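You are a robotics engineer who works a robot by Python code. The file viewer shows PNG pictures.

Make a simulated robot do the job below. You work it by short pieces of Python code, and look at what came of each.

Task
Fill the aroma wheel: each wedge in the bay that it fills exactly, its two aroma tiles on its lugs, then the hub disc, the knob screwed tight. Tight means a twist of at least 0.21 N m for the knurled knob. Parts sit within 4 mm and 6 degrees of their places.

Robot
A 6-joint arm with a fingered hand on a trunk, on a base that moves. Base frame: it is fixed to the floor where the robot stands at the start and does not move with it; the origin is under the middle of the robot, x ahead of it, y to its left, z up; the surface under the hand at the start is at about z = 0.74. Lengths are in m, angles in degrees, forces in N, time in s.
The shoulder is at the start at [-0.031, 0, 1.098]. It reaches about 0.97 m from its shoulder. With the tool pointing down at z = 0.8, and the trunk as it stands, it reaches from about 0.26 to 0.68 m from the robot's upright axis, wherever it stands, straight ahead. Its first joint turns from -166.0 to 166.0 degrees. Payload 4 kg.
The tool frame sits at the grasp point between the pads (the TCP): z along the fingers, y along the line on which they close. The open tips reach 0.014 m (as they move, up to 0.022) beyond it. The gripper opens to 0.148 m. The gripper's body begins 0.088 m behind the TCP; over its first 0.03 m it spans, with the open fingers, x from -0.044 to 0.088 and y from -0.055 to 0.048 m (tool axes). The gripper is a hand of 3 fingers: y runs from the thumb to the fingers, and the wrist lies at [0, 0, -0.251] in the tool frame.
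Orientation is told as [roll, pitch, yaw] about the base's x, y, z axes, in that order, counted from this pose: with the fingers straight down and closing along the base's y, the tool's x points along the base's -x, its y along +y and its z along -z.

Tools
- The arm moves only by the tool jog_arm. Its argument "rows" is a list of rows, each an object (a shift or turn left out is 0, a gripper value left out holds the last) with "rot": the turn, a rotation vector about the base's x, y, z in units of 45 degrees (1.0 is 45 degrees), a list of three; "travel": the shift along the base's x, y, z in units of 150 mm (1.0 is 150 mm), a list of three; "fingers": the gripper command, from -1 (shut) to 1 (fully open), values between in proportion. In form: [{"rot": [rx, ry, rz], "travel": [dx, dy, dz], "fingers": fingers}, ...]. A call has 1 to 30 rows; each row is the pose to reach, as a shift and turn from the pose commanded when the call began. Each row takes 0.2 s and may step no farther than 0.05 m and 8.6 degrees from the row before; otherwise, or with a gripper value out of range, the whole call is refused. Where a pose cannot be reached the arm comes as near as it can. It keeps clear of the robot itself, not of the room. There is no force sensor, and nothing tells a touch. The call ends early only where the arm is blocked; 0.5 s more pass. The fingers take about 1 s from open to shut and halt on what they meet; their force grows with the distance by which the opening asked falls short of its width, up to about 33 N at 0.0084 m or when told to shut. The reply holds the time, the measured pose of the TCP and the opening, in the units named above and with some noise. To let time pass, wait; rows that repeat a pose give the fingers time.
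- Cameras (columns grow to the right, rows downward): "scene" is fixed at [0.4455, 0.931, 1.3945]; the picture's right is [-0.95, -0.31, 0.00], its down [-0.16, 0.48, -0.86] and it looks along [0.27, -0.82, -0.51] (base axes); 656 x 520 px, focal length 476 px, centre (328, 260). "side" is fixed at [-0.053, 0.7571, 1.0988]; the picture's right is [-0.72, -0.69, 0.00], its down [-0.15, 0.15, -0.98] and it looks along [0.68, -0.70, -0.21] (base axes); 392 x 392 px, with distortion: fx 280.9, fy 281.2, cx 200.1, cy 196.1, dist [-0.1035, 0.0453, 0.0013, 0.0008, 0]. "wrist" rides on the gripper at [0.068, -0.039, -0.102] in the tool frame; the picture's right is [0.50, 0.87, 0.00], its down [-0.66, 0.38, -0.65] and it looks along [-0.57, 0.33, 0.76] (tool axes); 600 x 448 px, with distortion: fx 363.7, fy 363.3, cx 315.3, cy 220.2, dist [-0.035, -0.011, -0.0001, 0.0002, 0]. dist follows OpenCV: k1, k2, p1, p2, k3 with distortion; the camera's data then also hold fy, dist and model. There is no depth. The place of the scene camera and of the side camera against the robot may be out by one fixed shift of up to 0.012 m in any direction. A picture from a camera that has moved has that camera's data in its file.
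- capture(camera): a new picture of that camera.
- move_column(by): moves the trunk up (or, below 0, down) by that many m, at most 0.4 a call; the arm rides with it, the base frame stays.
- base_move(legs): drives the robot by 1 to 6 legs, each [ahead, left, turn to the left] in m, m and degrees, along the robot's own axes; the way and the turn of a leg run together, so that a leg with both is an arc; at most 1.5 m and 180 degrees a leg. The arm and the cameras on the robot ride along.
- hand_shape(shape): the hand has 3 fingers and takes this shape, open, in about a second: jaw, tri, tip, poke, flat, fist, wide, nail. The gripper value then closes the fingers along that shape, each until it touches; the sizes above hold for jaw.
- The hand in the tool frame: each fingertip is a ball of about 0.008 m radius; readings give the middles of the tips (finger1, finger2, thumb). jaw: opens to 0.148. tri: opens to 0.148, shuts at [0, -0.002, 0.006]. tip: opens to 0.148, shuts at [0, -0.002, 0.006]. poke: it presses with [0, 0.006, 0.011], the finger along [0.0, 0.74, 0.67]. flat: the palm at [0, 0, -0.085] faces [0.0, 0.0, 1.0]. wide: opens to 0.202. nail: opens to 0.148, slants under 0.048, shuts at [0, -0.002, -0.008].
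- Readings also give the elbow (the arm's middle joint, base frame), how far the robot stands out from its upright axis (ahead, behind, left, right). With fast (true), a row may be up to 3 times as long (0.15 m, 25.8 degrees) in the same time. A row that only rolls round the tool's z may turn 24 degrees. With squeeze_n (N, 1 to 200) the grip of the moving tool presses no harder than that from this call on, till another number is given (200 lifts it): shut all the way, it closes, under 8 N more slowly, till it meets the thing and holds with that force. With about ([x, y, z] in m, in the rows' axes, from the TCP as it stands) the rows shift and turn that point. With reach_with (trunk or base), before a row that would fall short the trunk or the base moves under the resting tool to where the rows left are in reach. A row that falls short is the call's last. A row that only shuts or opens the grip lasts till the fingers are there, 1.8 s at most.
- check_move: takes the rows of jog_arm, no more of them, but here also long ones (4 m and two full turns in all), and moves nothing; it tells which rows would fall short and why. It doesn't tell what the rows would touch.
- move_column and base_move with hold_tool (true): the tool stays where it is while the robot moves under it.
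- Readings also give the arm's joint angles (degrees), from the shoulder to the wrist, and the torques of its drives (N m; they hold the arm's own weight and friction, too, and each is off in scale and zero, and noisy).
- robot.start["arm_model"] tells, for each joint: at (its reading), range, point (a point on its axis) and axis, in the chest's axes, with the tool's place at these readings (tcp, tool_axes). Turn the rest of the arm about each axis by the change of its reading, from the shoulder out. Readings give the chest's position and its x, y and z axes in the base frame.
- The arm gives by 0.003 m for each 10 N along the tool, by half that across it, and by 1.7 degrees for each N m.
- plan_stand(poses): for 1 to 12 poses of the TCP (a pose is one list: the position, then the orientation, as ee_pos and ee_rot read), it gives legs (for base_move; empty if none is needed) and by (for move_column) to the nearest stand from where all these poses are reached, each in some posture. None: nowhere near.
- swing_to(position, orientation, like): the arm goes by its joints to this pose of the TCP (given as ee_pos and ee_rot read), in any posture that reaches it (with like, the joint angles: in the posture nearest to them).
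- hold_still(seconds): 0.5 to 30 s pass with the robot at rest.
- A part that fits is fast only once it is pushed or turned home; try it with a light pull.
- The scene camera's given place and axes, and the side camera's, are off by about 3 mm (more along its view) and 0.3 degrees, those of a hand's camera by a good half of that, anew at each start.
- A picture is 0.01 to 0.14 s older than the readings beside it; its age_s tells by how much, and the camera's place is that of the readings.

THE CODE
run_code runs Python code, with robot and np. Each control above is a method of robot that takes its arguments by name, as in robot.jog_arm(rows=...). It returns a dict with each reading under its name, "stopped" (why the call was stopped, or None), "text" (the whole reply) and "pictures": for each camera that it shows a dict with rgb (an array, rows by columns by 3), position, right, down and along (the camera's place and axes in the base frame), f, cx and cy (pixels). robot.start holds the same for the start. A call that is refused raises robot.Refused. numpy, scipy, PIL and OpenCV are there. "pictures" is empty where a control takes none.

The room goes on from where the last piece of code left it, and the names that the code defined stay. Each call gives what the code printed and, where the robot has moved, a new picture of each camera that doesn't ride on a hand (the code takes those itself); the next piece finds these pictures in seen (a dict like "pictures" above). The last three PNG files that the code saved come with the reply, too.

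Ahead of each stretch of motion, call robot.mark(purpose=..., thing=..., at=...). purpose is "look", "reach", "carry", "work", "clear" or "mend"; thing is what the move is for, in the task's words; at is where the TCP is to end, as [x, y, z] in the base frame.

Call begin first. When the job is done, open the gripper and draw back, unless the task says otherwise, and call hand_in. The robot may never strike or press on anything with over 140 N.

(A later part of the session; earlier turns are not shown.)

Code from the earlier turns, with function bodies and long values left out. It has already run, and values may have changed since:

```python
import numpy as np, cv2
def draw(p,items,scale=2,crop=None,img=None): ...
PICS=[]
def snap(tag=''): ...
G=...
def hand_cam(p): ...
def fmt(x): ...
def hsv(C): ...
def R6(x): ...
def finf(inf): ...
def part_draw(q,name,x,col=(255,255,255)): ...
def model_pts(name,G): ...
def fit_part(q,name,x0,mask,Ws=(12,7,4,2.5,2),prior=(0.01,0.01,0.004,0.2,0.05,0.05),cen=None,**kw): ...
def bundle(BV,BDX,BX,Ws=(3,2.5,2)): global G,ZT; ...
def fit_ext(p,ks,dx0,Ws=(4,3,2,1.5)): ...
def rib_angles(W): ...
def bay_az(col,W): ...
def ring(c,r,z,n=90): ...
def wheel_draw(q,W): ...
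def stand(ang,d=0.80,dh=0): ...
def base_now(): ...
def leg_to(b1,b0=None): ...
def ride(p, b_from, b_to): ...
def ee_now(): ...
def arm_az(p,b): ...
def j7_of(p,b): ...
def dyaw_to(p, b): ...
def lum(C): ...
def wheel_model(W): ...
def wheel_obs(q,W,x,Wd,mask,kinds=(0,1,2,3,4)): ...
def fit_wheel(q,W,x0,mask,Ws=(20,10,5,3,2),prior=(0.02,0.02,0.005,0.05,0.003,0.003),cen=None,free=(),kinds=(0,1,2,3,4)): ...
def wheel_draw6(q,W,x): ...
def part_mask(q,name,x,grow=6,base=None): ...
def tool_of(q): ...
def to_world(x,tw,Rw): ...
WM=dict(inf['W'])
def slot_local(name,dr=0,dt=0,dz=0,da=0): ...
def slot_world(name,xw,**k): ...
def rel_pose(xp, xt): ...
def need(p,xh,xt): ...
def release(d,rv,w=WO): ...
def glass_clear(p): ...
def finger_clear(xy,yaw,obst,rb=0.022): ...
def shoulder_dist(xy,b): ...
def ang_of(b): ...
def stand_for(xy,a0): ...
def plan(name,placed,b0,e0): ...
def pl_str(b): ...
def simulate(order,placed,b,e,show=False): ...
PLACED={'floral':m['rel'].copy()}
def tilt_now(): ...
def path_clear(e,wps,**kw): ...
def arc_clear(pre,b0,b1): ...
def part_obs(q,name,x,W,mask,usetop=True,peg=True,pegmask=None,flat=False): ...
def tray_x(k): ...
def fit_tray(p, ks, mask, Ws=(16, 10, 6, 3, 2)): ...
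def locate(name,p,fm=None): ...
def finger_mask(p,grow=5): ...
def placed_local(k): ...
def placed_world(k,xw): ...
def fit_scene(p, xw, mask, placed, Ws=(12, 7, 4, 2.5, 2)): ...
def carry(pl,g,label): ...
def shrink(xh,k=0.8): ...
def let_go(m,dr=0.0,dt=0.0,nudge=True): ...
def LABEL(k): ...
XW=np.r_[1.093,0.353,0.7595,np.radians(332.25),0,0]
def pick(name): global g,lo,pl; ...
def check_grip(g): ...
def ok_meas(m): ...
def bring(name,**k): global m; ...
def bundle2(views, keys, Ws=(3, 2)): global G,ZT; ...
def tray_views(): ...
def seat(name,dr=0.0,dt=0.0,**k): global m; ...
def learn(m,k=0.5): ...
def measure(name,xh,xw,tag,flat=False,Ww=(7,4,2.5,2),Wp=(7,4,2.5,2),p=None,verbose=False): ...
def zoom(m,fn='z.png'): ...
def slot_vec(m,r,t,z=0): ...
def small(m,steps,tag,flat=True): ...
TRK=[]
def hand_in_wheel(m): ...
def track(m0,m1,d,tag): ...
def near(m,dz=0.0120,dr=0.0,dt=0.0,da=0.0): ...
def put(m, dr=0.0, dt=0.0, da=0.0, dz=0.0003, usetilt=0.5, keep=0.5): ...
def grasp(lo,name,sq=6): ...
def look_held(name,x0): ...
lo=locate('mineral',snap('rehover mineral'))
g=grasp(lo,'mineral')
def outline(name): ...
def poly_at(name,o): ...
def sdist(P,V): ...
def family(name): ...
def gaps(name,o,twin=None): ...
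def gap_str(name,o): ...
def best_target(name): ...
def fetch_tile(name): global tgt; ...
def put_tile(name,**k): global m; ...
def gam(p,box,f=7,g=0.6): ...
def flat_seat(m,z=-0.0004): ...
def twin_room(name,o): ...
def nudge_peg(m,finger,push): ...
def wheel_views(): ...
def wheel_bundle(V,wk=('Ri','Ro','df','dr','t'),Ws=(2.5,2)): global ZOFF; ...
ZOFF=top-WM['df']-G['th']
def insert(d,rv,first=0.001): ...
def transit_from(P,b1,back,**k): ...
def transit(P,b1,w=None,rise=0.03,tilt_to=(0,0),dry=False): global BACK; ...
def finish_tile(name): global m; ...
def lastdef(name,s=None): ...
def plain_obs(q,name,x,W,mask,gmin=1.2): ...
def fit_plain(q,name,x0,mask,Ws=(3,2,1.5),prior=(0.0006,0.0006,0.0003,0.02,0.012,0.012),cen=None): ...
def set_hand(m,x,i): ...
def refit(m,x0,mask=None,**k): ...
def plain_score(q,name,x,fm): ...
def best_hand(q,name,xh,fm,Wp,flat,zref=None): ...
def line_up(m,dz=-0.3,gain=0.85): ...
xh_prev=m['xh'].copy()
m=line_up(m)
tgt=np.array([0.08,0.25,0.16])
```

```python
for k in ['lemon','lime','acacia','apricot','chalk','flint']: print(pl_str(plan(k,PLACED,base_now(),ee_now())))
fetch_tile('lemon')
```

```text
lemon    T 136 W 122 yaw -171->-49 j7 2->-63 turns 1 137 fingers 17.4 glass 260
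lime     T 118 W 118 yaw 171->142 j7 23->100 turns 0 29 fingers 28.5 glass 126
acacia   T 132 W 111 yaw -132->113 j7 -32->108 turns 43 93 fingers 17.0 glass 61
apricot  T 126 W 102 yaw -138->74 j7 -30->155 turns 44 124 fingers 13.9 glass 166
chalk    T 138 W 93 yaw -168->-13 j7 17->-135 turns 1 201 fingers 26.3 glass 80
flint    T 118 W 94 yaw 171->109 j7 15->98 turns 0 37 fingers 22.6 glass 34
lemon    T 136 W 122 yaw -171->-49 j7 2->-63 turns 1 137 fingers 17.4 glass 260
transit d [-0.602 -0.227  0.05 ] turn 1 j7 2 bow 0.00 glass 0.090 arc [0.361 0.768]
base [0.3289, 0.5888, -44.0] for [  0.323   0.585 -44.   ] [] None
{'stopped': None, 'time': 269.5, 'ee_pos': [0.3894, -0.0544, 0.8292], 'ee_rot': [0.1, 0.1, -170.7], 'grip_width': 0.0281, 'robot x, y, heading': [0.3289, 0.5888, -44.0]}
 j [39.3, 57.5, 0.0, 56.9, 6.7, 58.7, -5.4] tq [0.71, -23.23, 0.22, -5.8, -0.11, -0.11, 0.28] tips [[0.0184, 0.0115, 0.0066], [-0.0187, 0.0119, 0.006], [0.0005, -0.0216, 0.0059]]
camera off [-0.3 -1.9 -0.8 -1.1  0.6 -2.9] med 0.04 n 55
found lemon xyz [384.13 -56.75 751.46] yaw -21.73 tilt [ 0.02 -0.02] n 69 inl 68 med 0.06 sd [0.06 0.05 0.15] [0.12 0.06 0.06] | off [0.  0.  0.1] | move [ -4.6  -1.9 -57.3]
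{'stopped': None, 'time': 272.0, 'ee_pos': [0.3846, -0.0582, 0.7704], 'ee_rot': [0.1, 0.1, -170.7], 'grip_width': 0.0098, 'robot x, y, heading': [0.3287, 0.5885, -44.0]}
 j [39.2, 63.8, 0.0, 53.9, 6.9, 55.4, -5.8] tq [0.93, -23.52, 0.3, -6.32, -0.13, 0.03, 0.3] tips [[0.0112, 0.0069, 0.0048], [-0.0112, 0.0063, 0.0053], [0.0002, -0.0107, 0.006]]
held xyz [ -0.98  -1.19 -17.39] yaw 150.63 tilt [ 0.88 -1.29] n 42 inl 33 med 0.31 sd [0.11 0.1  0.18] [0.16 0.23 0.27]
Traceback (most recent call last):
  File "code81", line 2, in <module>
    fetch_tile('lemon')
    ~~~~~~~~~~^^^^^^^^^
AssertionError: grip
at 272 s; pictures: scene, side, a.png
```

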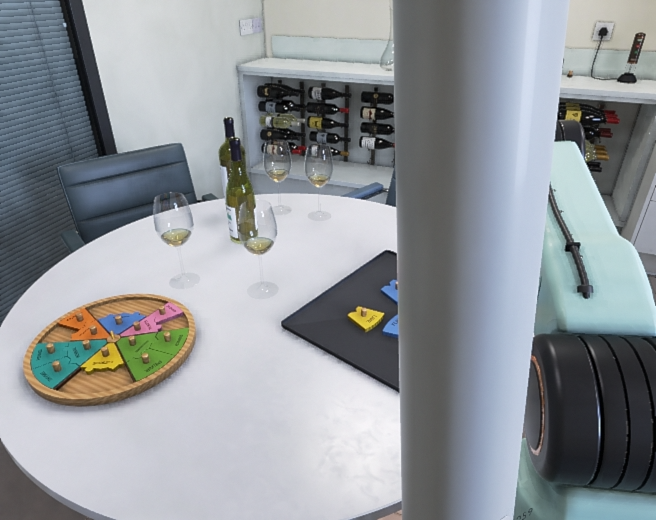

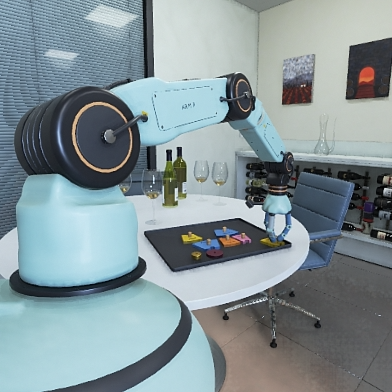

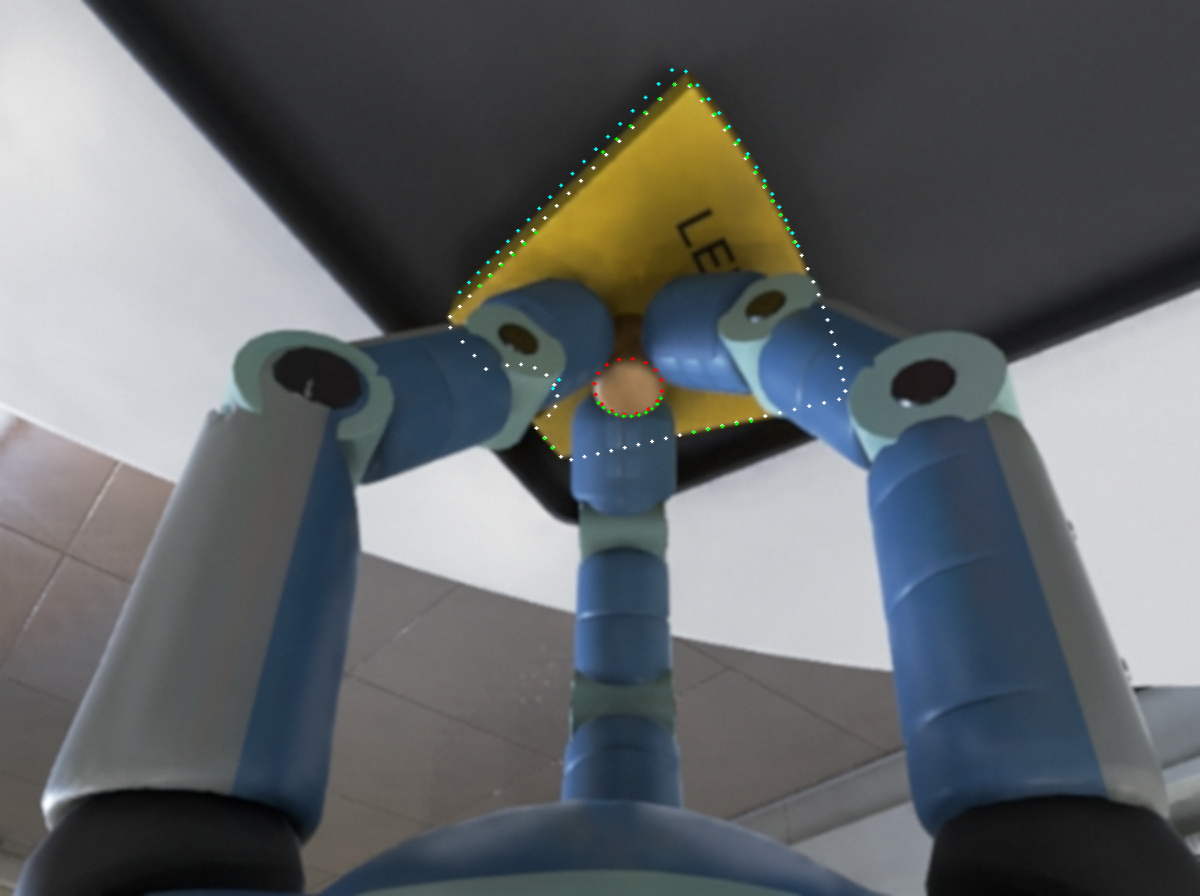

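```python
p=g['p'];q=hand_cam(p);x0=np.r_[g['xh'][:2],-0.0195,lo['xh'][3],0,0]
x,i,C=best_hand(q,'lemon',x0,finger_mask(p),(7,4,2.5,2),False)
for x_,i_,fl in C: print(fl,fmt(x_),finf(i_)[:28],'%.1f'%i_['score'])
draw(q,part_draw(q,'lemon',x)+[(i['E'],(0,255,0))],4,(140,10,470,290)).save('c.png')
```

```text
False xyz [  0.43  -0.44 -19.52] yaw 148.54 tilt [ 0.48 -0.6 ] n 67 inl 61 med 0.07 sd [0.1 34.8
False xyz [  0.13  -0.33 -19.6 ] yaw 147.81 tilt [-0.38 -3.61] n 62 inl 57 med 0.11 sd [0.0 31.0
tight xyz [  0.08  -0.31 -19.6 ] yaw 147.90 tilt [-0.19 -3.3 ] n 60 inl 55 med 0.12 sd [0.0 30.2
True xyz [ -0.93  -1.14 -17.47] yaw 150.63 tilt [ 0.92 -1.36] n 42 inl 33 med 0.29 sd [0.1 14.3
True xyz [ -0.65  -1.1  -18.89] yaw 150.28 tilt [-2.55 -2.95] n 36 inl 28 med 0.25 sd [0.1 12.9
tight xyz [ -0.38  -0.56 -19.06] yaw 150.47 tilt [ 0.01 -3.89] n 34 inl 28 med 0.31 sd [0.1 12.6
plain xyz [ -0.96  -0.51 -19.46] yaw 151.29 tilt [-0.96  0.07] n 31 inl 19 med 0.48 sd [0.2 11.1
at 272 s; pictures: c.png
```

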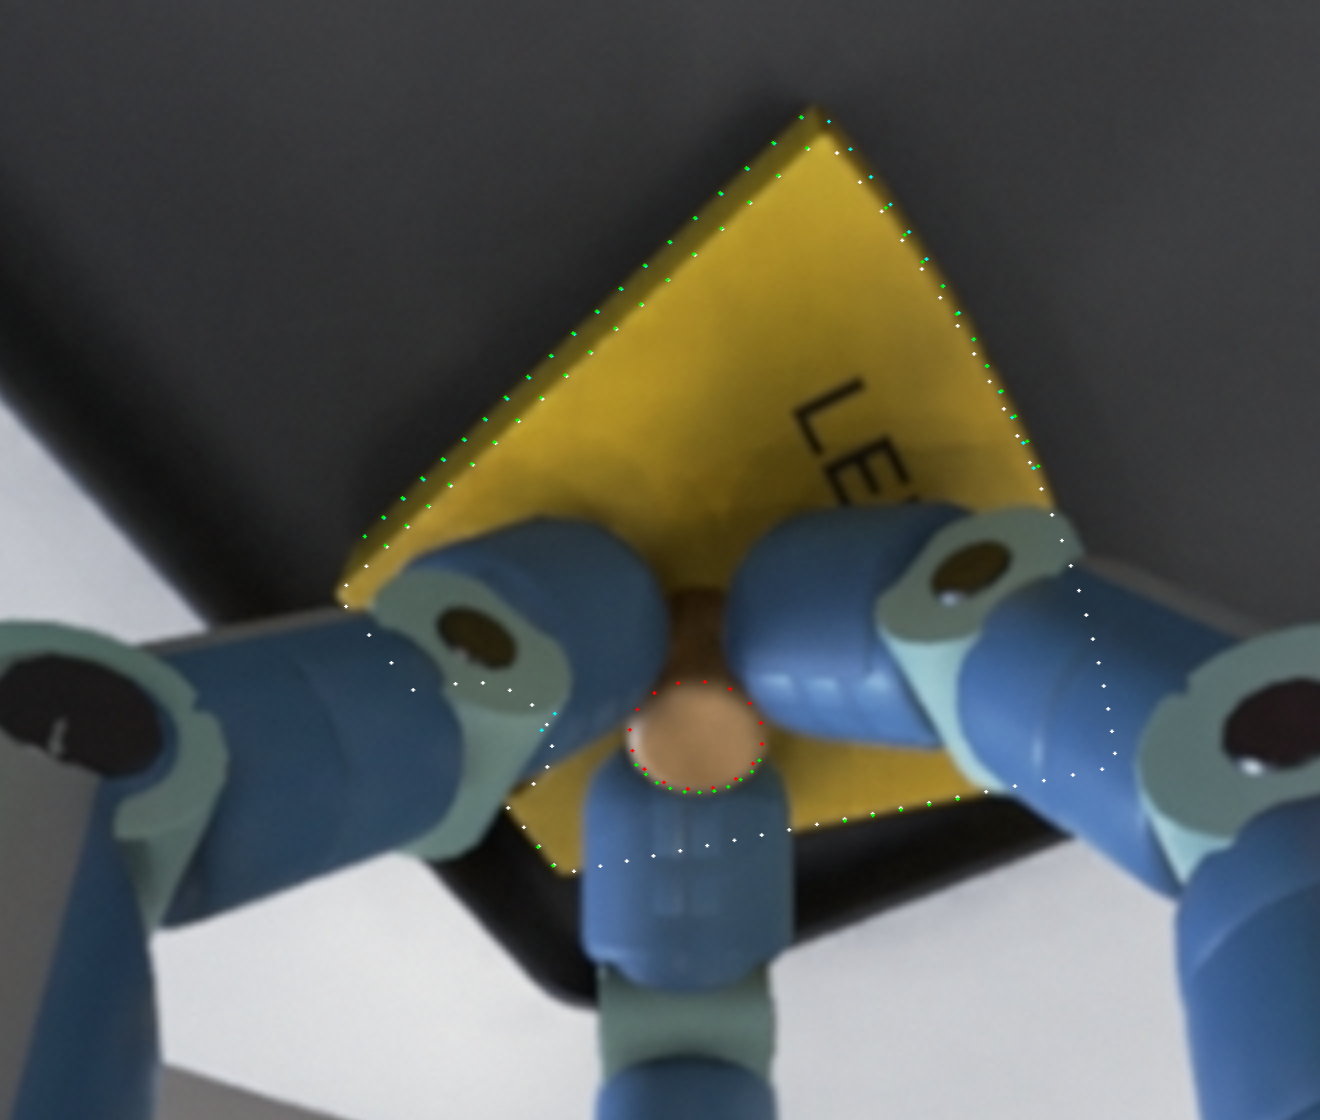

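```python
g['xh']=x;g['inf']=i;check_grip(g)
code='''
def look_held(name,x0):
    p=snap('grasp '+name);q=hand_cam(p);fm=finger_mask(p);C=[]
    for fl in (True,False):
        try:
            xh,inf=fit_part(q,name,x0,fm,Ws=(14,8,4,2.5,2),prior=(0.01,0.01,0.001,0.2,0.01,0.01),flat=fl);C.append((plain_score(q,name,xh,fm),xh,inf))
        except Exception as e: pass
    s,xh,inf=max(C,key=lambda c:c[0]);print('held',fmt(xh),finf(inf))
    return dict(p=p,xh=xh,inf=inf,im=draw(q,part_draw(q,name,xh)+[(inf['E'],(0,255,0))],2))
def bring_tile(name):
    global tgt
    tgt=best_target(name);print('target',np.round(tgt,2),gap_str(name,tgt))
    bring(name,dr=tgt[0]/1000,dt=tgt[1]/1000,da=tgt[2]);learn(m);tgt=best_target(name);print('target',np.round(tgt,2),gap_str(name,tgt),'now',gap_str(name,m['rel'][[0,1,3]]));zoom(m,'c.png')
def fetch_tile(name): pick(name);bring_tile(name)
'''
exec(code);open('mot.py','a').write(code)
bring_tile('lemon')
```

```text
target [ 0.43 -0.39 -0.08] {'wedge': 0.51, 'rib': 0.54, 'rim': 0.52}
transit d [0.583 0.563 0.065] turn 137 j7 -70 bow 0.00 glass 0.147 arc [0.26  0.769]
base [0.4709, 0.7059, -58.4] for [  0.475   0.707 -58.5  ] [] None
{'stopped': None, 'time': 278.9, 'ee_pos': [1.0659, 0.4632, 0.8363], 'ee_rot': [0.0, -0.2, -48.5], 'grip_width': 0.0093, 'robot x, y, heading': [0.4709, 0.7059, -58.4]}
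 j [-35.2, 56.3, 0.0, 57.1, -6.3, 59.4, -61.8] tq [-4.24, -23.37, 0.21, -5.62, -0.09, -0.11, 0.25] tips [[0.0101, 0.0059, 0.0051], [-0.0109, 0.0057, 0.0053], [0.0006, -0.0104, 0.005]]
hover lemon | hand xyz [ -2.2   -2.91 -14.26] yaw 148.43 tilt [-4.02 -4.88] n 45 inl 42 med 0.13 sd [0.07 0.1  0.19] [0.19 0.32 0.4 ]
  wheel xyz [1093.03  351.31  760.03] yaw 332.26 tilt [0.05 0.03] n 452 inl 449 med 0.08 sd [0.09 0.06 0.08] [0.04 0.04 0.04] nw 55
  others {'floral': [0.1, 0.3, -0.3, 56.0], 'stone': [-0.8, -0.4, -0.3, 30.0], 'citrus': [0.6, -0.6, -0.0, 31.0], 'herbal': [-0.5, -0.2, 0.3, 19.0], 'orchard': [-0.2, -0.1, -0.0, 79.0], 'mineral': [0.5, 0.2, -0.1, 23.0], 'pear': [0.1, -0.2, 0.8, 39.0], 'fennel': [0.8, -0.6, 0.1, 25.0], 'peach': [-0.1, 0.0, -0.1, 41.0], 'jasmine': [0.6, 0.0, 0.1, 15.0], 'thyme': [0.5, 0.4, 0.3, 17.0], 'quince': [0.3, 0.4, -0.2, 22.0]}
  IN SLOT (r,t,z,yaw,tilts) [ 1.9   8.25 62.94 -0.44  0.89  6.66]
Traceback (most recent call last):
  File "code83", line 18, in <module>
    bring_tile('lemon')
    ~~~~~~~~~~^^^^^^^^^
AssertionError: hover
at 279 s; pictures: scene, side, b.png
```

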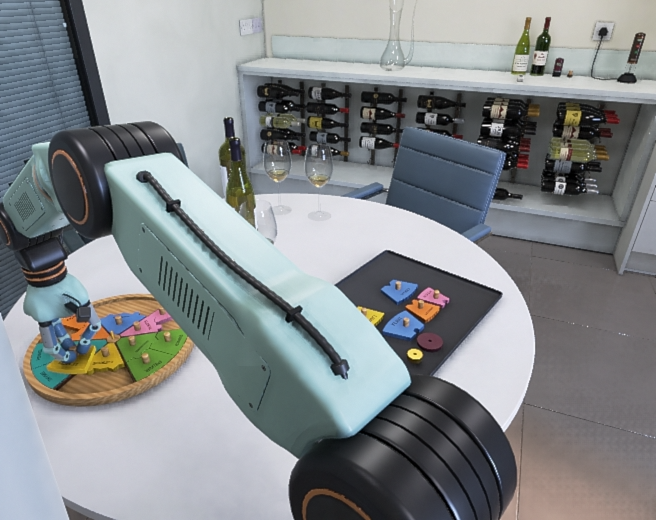

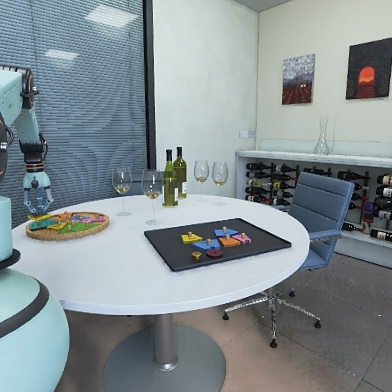

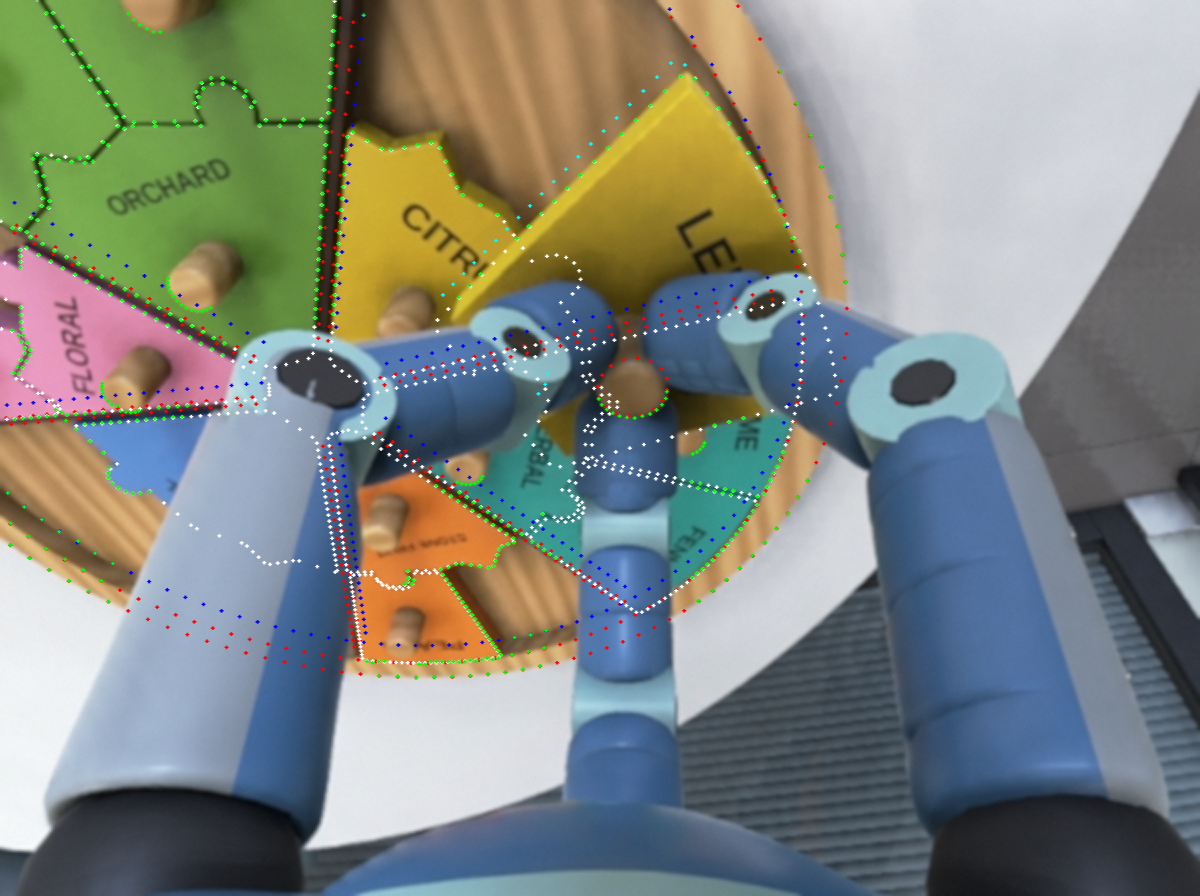

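```python
s=lastdef('best_hand',open('mot.py').read()).replace("min(3,0.25*np.degrees(np.linalg.norm(x[4:]-cen[4:]))**2+(1000*(x[2]-cen[2]))**2)","0.2*np.degrees(np.linalg.norm(x[4:]-cen[4:]))**2+1.5*(1000*(x[2]-cen[2]))**2")
exec(s);open('mot.py','a').write('\n'+s)
p=m['p'];q=hand_cam(p)
x,i,C=best_hand(q,'lemon',g['xh'],finger_mask(p),(7,4,2.5,2),False)
for x_,i_,fl in C: print(fl,fmt(x_),finf(i_)[:28],'%.1f'%i_['score'])
set_hand(m,x,i);zoom(m,'c.png')
```

```text
plain xyz [  0.24   0.15 -19.44] yaw 149.84 tilt [-0.56  0.27] n 55 inl 48 med 0.23 sd [0.1 27.8
False xyz [  0.2    0.11 -19.36] yaw 148.90 tilt [-0.92  0.37] n 59 inl 53 med 0.24 sd [0.1 26.6
tight xyz [  0.21   0.16 -19.47] yaw 149.08 tilt [-0.83  0.63] n 56 inl 49 med 0.25 sd [0.1 26.4
False xyz [  0.15   0.16 -19.41] yaw 149.20 tilt [-0.86  0.81] n 58 inl 51 med 0.27 sd [0.1 26.1
tight xyz [  0.09  -0.   -19.25] yaw 148.97 tilt [-0.76  0.19] n 21 inl 20 med 0.12 sd [0.2 23.7
True xyz [ -0.25  -0.05 -18.93] yaw 149.51 tilt [-0.43  0.79] n 22 inl 20 med 0.12 sd [0.3 23.2
True xyz [ -2.2   -2.91 -14.26] yaw 148.43 tilt [-4.02 -4.88] n 45 inl 42 med 0.13 sd [0.0 -17.1
  IN SLOT [ 1.35  4.36 57.76  0.97  0.59  0.46]
at 279 s; pictures: c.png
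```

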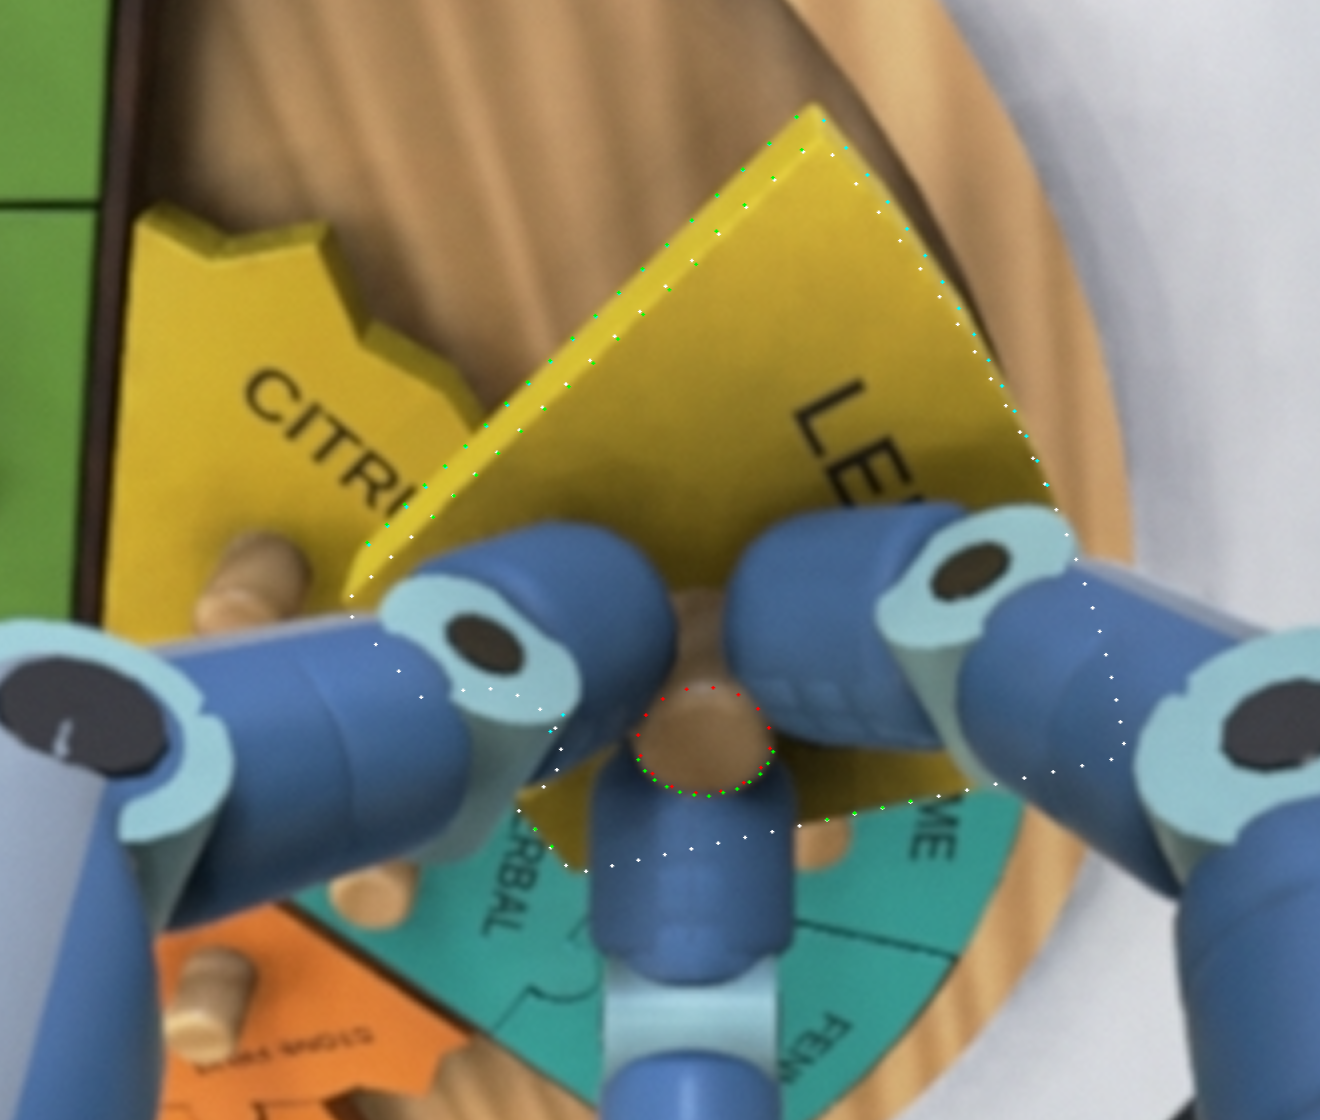

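```python
set_hand(m,np.mean([c[0] for c in C[:5]],0),i);xh_prev=m['xh'].copy()
m=near(m,dr=tgt[0]/1000,dt=tgt[1]/1000,da=tgt[2]);m['im'].save('b.png');learn(m);tgt=best_target('lemon');print('target',np.round(tgt,2),gap_str('lemon',tgt),'now',gap_str('lemon',m['rel'][[0,1,3]]));zoom(m,'c.png')
x,i,C=best_hand(hand_cam(m['p']),'lemon',xh_prev,finger_mask(m['p']),(7,4,2.5,2),False)
for x_,i_,fl in C: print(fl,fmt(x_),finf(i_)[:28],'%.1f'%i_['score'])
```

```text
IN SLOT [ 1.39  4.43 57.81  0.33  0.88  0.42]
near [  4.7  -0.2 -45.8] [ 0.53 -0.61 -0.41]
{'stopped': None, 'time': 280.5, 'ee_pos': [1.0706, 0.464, 0.7907], 'ee_rot': [0.5, -0.4, -48.8], 'grip_width': 0.0093, 'robot x, y, heading': [0.4712, 0.7061, -58.4]}
 j [-34.8, 60.9, 0.0, 55.6, -5.7, 55.7, -61.8] tq [-3.96, -23.43, 0.39, -5.72, -0.11, -0.08, 0.29] tips [[0.0101, 0.0059, 0.0051], [-0.0109, 0.0057, 0.0053], [0.0006, -0.0104, 0.005]]
near lemon | hand xyz [  0.01   0.05 -19.13] yaw 149.85 tilt [-0.49  0.13] n 64 inl 57 med 0.18 sd [0.1  0.05 0.15] [0.12 0.21 0.24]
  wheel xyz [1093.11  350.7   759.85] yaw 332.21 tilt [0.22 0.19] n 329 inl 327 med 0.10 sd [0.09 0.05 0.08] [0.05 0.04 0.04] nw 49
  others {'floral': [-0.1, 0.3, -0.3, 25.0], 'stone': [-0.7, -0.3, -0.2, 25.0], 'citrus': [0.7, -0.7, 0.1, 24.0], 'herbal': [-0.3, -0.3, 0.3, 18.0], 'orchard': [-0.2, -0.1, -0.0, 48.0], 'mineral': [0.5, 0.3, -0.1, 22.0], 'pear': [0.0, -0.2, 0.9, 25.0], 'fennel': [0.6, -0.8, 0.1, 28.0], 'peach': [-0.3, 0.1, -0.0, 37.0], 'thyme': [0.6, 0.5, 0.1, 28.0]}
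  IN SLOT (r,t,z,yaw,tilts) [ 0.91 -0.49 12.14  0.55 -0.45  0.38]
  track near cmd(rad,tan) [4.34 1.73] err [0.02 0.42 0.29]
target [ 0.43 -0.39 -0.08] {'wedge': 0.51, 'rib': 0.54, 'rim': 0.52} now {'wedge': 0.78, 'rib': 0.39, 'rim': -0.26}
False xyz [  0.01   0.05 -19.13] yaw 149.85 tilt [-0.49  0.13] n 64 inl 57 med 0.18 sd [0.1 28.8
False xyz [  0.01   0.05 -19.13] yaw 149.85 tilt [-0.49  0.12] n 63 inl 56 med 0.18 sd [0.1 28.8
tight xyz [  0.09   0.06 -19.23] yaw 149.83 tilt [-0.58  0.1 ] n 61 inl 54 med 0.14 sd [0.1 28.8
plain xyz [  0.4    0.26 -19.66] yaw 148.96 tilt [-0.97  0.39] n 50 inl 44 med 0.24 sd [0.1 26.6
tight xyz [ -0.55  -0.23 -18.43] yaw 149.42 tilt [-0.58  0.42] n 29 inl 25 med 0.15 sd [0.1 23.5
True xyz [ -0.64  -0.28 -18.29] yaw 149.49 tilt [-0.52  0.43] n 29 inl 26 med 0.13 sd [0.1 22.6
True xyz [ -0.79  -0.4  -18.15] yaw 149.05 tilt [-0.64  0.59] n 29 inl 27 med 0.12 sd [0.1 21.1
at 281 s; pictures: scene, side, b.png, c.png
```

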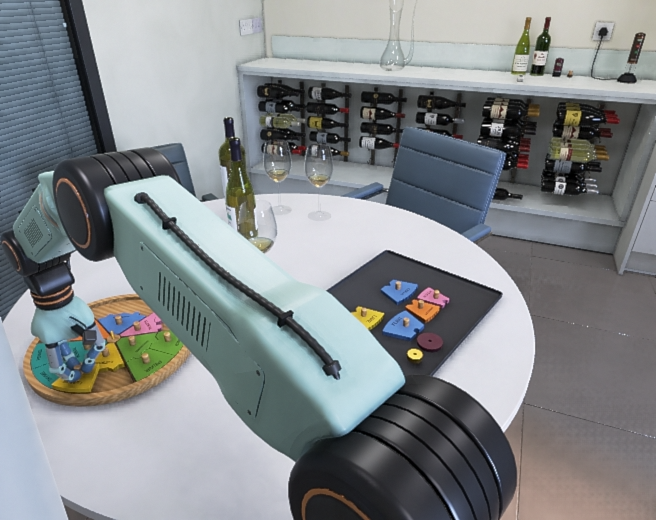

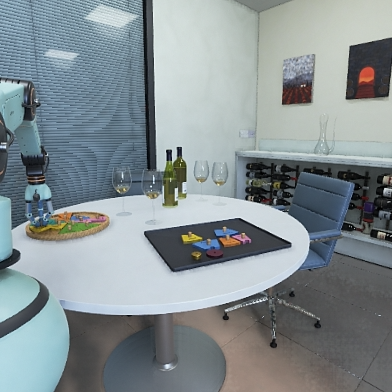

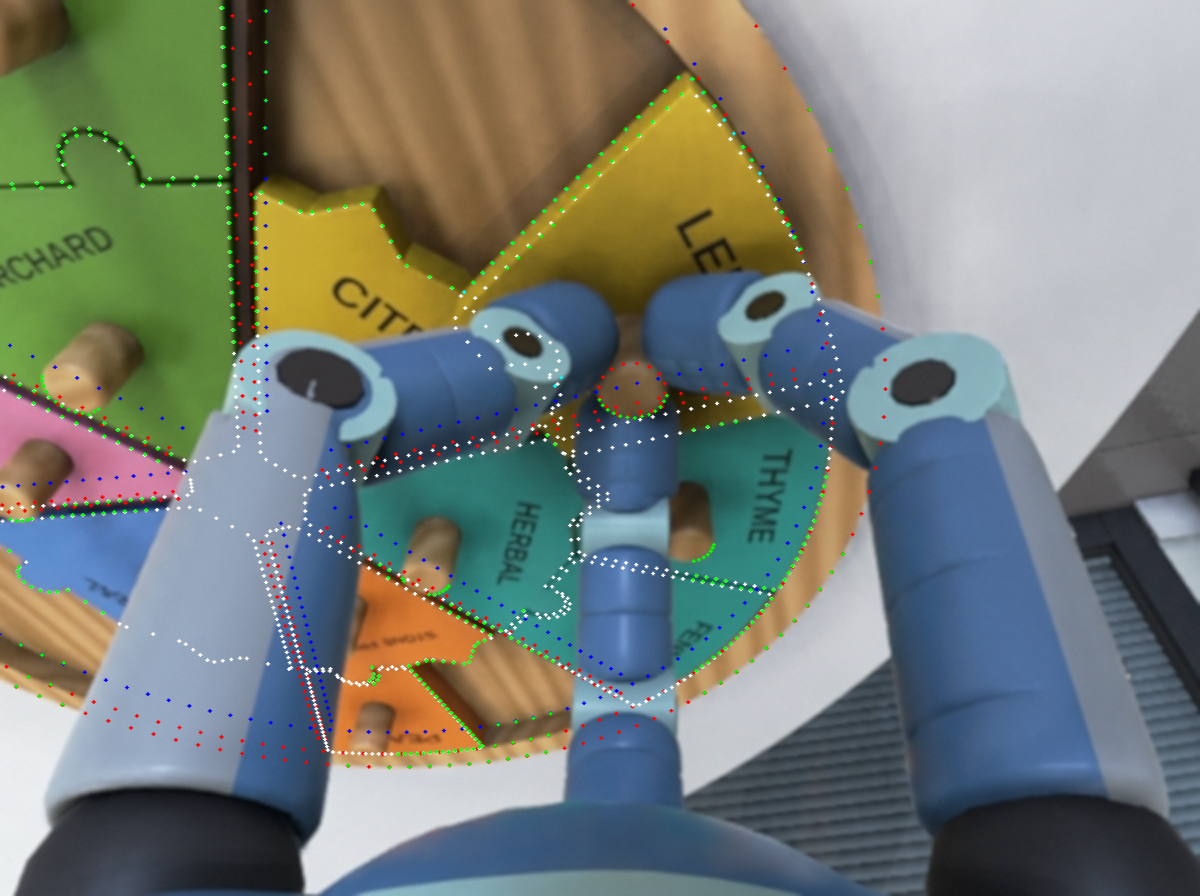

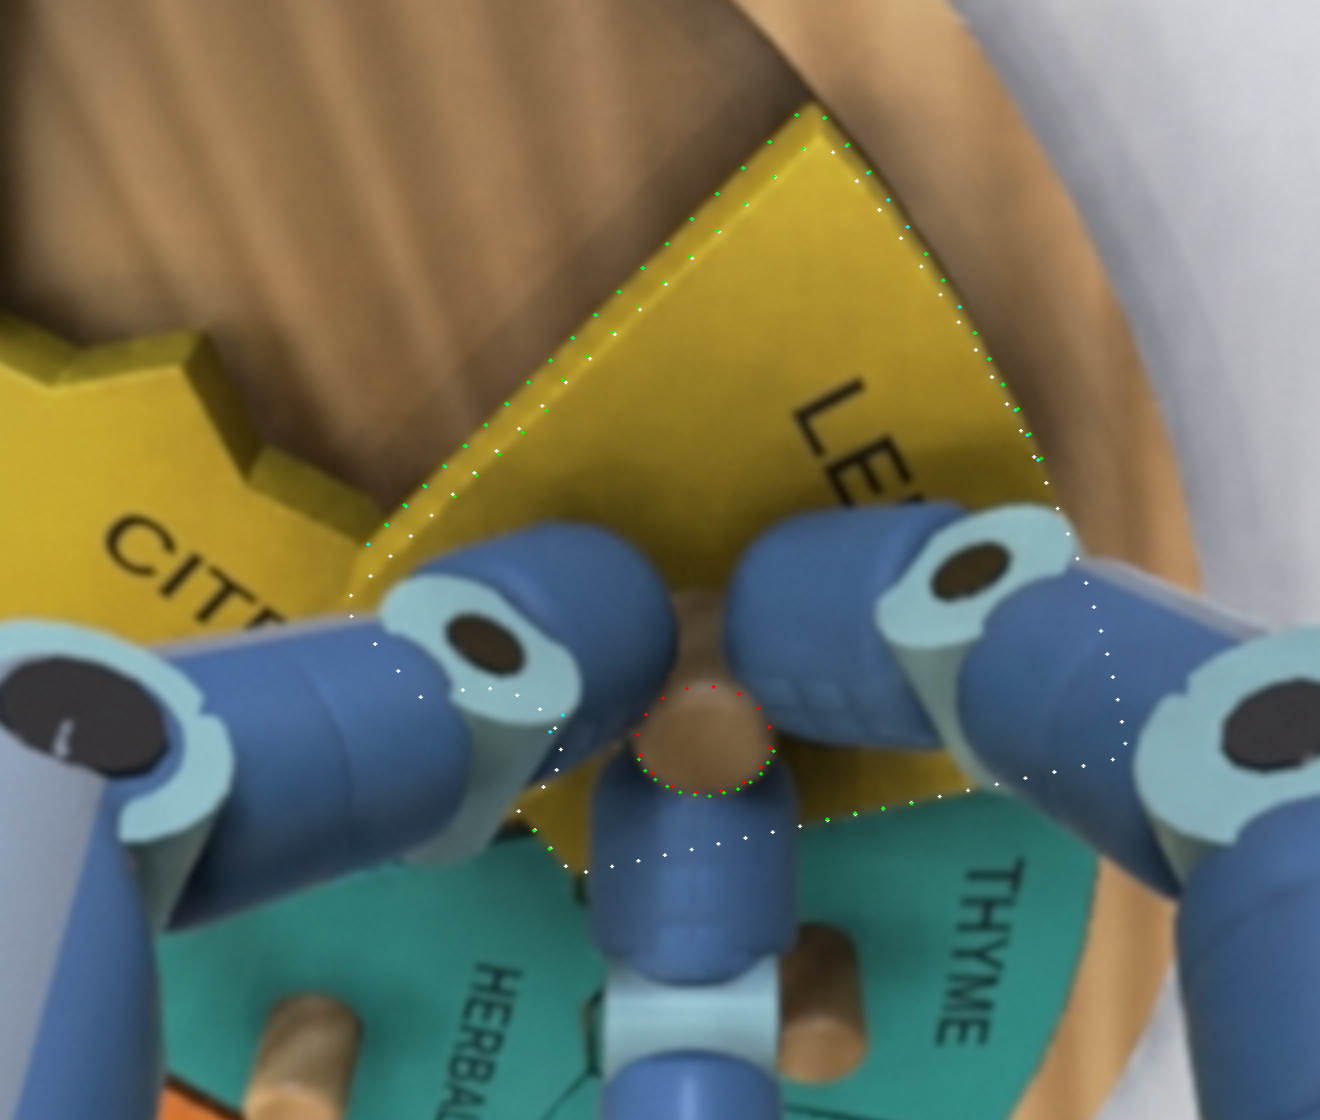

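```python
set_hand(m,(m['xh']*0.6+xh_prev*0.4),m['ih']);xh_prev=m['xh'].copy()
tgt=np.array([0.36,-0.46,-0.05])
put_tile('lemon',dz=-0.0002)
```

```text
IN SLOT [ 0.86 -0.55 12.04  0.3  -0.28  0.32]
put [  0.03  -0.34 -12.24] [ 0.    0.   -0.28]
{'stopped': None, 'time': 282.3, 'ee_pos': [1.0707, 0.4626, 0.7846], 'ee_rot': [0.5, -0.7, -48.9], 'grip_width': 0.0104, 'robot x, y, heading': [0.4712, 0.7061, -58.4]}
 j [-34.7, 61.6, 0.0, 55.4, -5.9, 55.1, -61.6] tq [-4.24, -16.74, 0.23, -3.17, -0.1, -1.05, 0.32] tips [[0.0121, 0.0059, 0.0065], [-0.0087, 0.0062, 0.0044], [-0.0001, -0.0086, 0.0053]]
in lemon | hand xyz [  0.14   0.4  -18.05] yaw 150.29 tilt [-1.38 -8.83] n 40 inl 40 med 0.11 sd [0.06 0.08 0.14] [0.12 0.21 0.23]
  wheel xyz [1092.23  351.9   758.54] yaw 332.18 tilt [0.22 0.29] n 321 inl 317 med 0.10 sd [0.1  0.06 0.07] [0.05 0.03 0.04] nw 51
  others {'floral': [-0.2, 0.3, -0.4, 22.0], 'stone': [-0.7, -0.2, -0.2, 24.0], 'citrus': [0.5, -0.6, 0.0, 23.0], 'herbal': [-0.3, -0.2, 0.3, 15.0], 'orchard': [-0.2, -0.2, 0.0, 48.0], 'mineral': [0.5, 0.4, -0.1, 22.0], 'pear': [0.1, -0.2, 0.9, 24.0], 'fennel': [0.5, -0.7, 0.0, 26.0], 'peach': [-0.3, 0.2, -0.0, 36.0], 'thyme': [0.6, 0.6, -0.0, 30.0]}
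  IN SLOT (r,t,z,yaw,tilts) [ 0.89 -0.01  6.83  0.93 -4.39  8.78]
  track put cmd(rad,tan) [ 0.17 -0.29] err [-0.87 -0.19  5.87]
gaps {'wedge': 0.73, 'rib': 0.71, 'rim': -0.29}
Traceback (most recent call last):
  File "code86", line 3, in <module>
    put_tile('lemon',dz=-0.0002)
    ~~~~~~~~^^^^^^^^^^^^^^^^^^^^
AssertionError: not seated
at 282 s; pictures: scene, side, a.png
```

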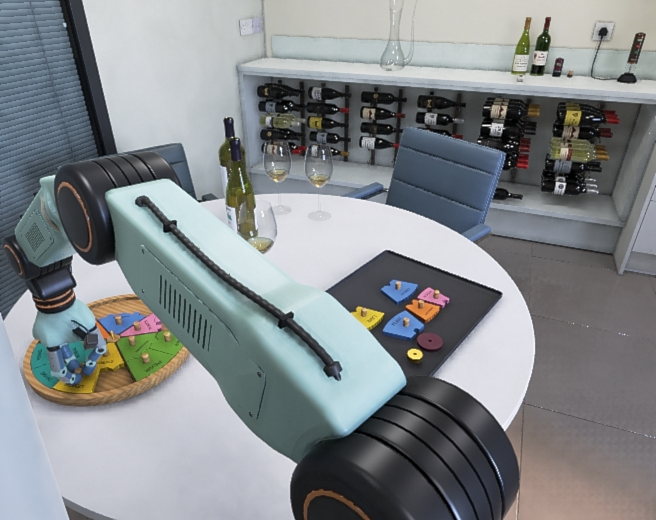

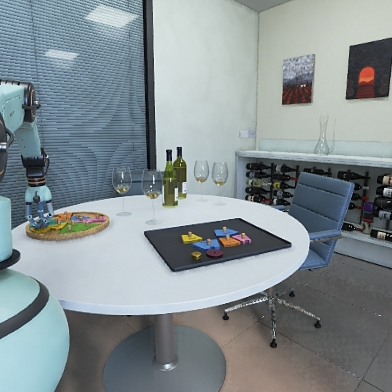

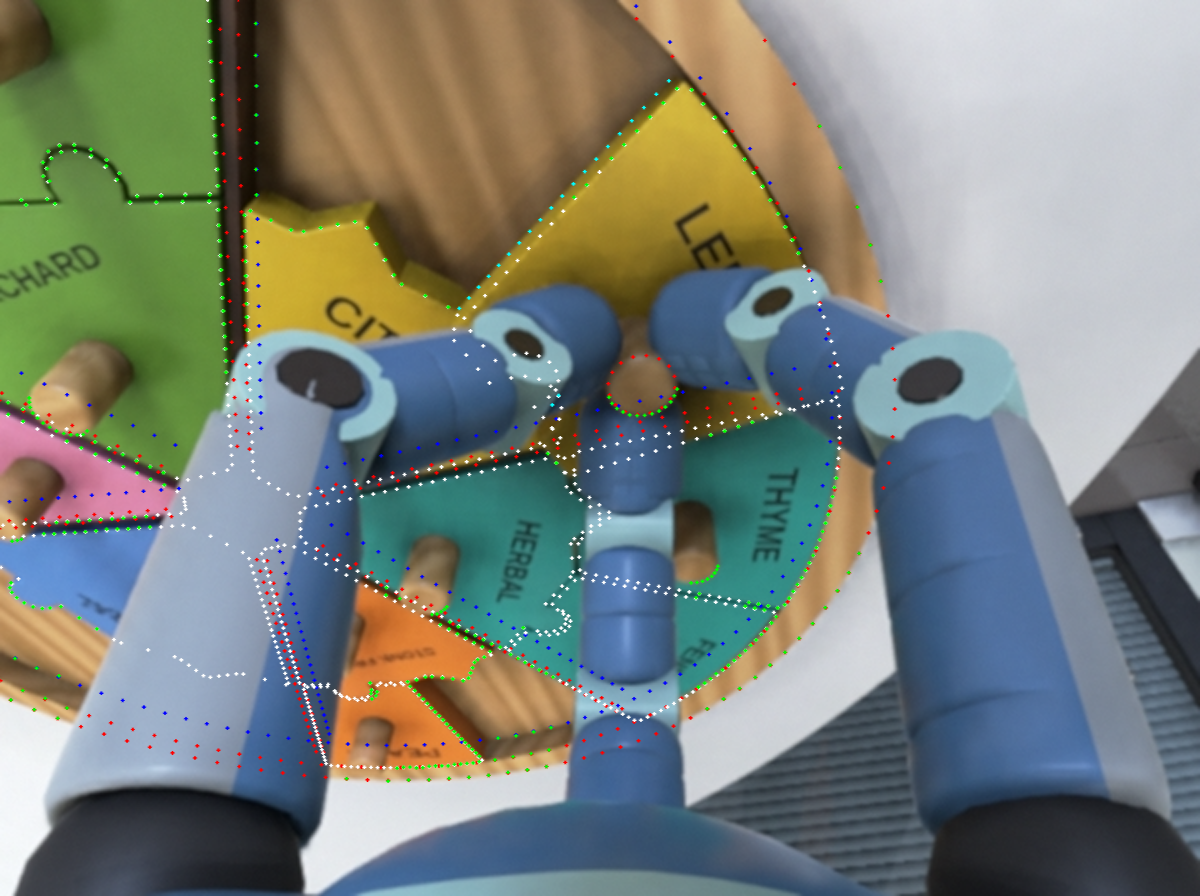

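```python
print(lastdef('gaps'),lastdef('poly_at'),lastdef('model_pts'),lastdef('slot_local'))
from PIL import Image,ImageDraw
def contact_plot(m,fn='c.png',sc=14):
    name=m['name'];w,t=family(name);rel=m['rel'];sl=slot_world(name,m['xw'],dz=ZOFF);Rs=R6(sl)
    L,Nl,U,n=model_pts(name,G);xp=need(m['p'],m['xh'],sl)[2];B=((L[2*n:3*n]@R6(xp).T+xp[:3])-sl[:3])@Rs*1000
    im=Image.new('RGB',(90*sc,80*sc),'white');dr=ImageDraw.Draw(im);T=lambda P:[((x+45)*sc,(40-y)*sc) for x,y in P[:,:2]]
    for k,c in ((w,'orange'),(t,'gray')):
        if k in PLACED:
            Lk,_,_,nk=model_pts(k,G);xk=placed_world(k,m['xw']);A=((Lk[:nk]@R6(xk).T+xk[:3])-sl[:3])@Rs*1000;dr.line(T(np.vstack([A,A[:1]])),fill=c,width=2)
    WL,_,K=wheel_model(WM);A=((WL@R6(m['xw']).T+m['xw'][:3])-sl[:3])@Rs*1000
    for x,y in T(A[(K==1)|(K==3)]): dr.ellipse([x-2,y-2,x+2,y+2],fill='brown')
    dr.line(T(np.vstack([B,B[:1]])),fill='blue',width=2)
    for (x,y),z in list(zip(T(B),B[:,2]))[::2]: dr.text((x+3,y),'%.1f'%z,fill='red' if abs(z)<0.5 else 'black')
    im.save(fn)
contact_plot(m)
for pp in PICS[::-1]:
    if pp['tag']=='released thyme': break
xw,iw=fit_scene(pp,XW,finger_mask(pp),[k for k in PLACED if k!='quince'])
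draw(pp,iw['it'],8,(100,10,260,150)).save('a.png')
draw(lo['q'],part_draw(lo['q'],'lemon',lo['x'])+[(lo['inf']['E'],(0,255,0))],6,(200,20,420,180)).save('b.png')
```

```text
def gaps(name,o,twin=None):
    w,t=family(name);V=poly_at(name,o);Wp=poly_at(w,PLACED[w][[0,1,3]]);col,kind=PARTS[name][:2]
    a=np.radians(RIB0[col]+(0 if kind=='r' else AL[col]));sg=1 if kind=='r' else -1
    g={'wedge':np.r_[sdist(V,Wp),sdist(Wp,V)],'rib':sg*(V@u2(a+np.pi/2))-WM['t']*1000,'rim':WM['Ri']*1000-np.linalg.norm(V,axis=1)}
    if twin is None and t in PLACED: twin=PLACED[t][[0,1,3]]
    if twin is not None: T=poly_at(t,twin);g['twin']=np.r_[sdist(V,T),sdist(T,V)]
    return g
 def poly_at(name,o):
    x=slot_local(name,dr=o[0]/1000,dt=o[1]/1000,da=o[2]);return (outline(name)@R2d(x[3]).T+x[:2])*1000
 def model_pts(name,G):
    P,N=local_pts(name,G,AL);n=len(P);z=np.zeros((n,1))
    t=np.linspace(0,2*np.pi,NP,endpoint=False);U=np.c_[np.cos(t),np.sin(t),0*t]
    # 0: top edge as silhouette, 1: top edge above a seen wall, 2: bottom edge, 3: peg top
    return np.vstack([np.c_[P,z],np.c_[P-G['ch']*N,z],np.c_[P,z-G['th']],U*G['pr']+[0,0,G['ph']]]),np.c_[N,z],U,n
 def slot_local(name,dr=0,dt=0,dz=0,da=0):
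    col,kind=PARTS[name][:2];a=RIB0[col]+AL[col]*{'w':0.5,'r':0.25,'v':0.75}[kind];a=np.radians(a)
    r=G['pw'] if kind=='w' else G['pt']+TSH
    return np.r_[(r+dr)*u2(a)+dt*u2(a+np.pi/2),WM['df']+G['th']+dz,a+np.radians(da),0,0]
at 282 s; pictures: c.png, a.png, b.png
```

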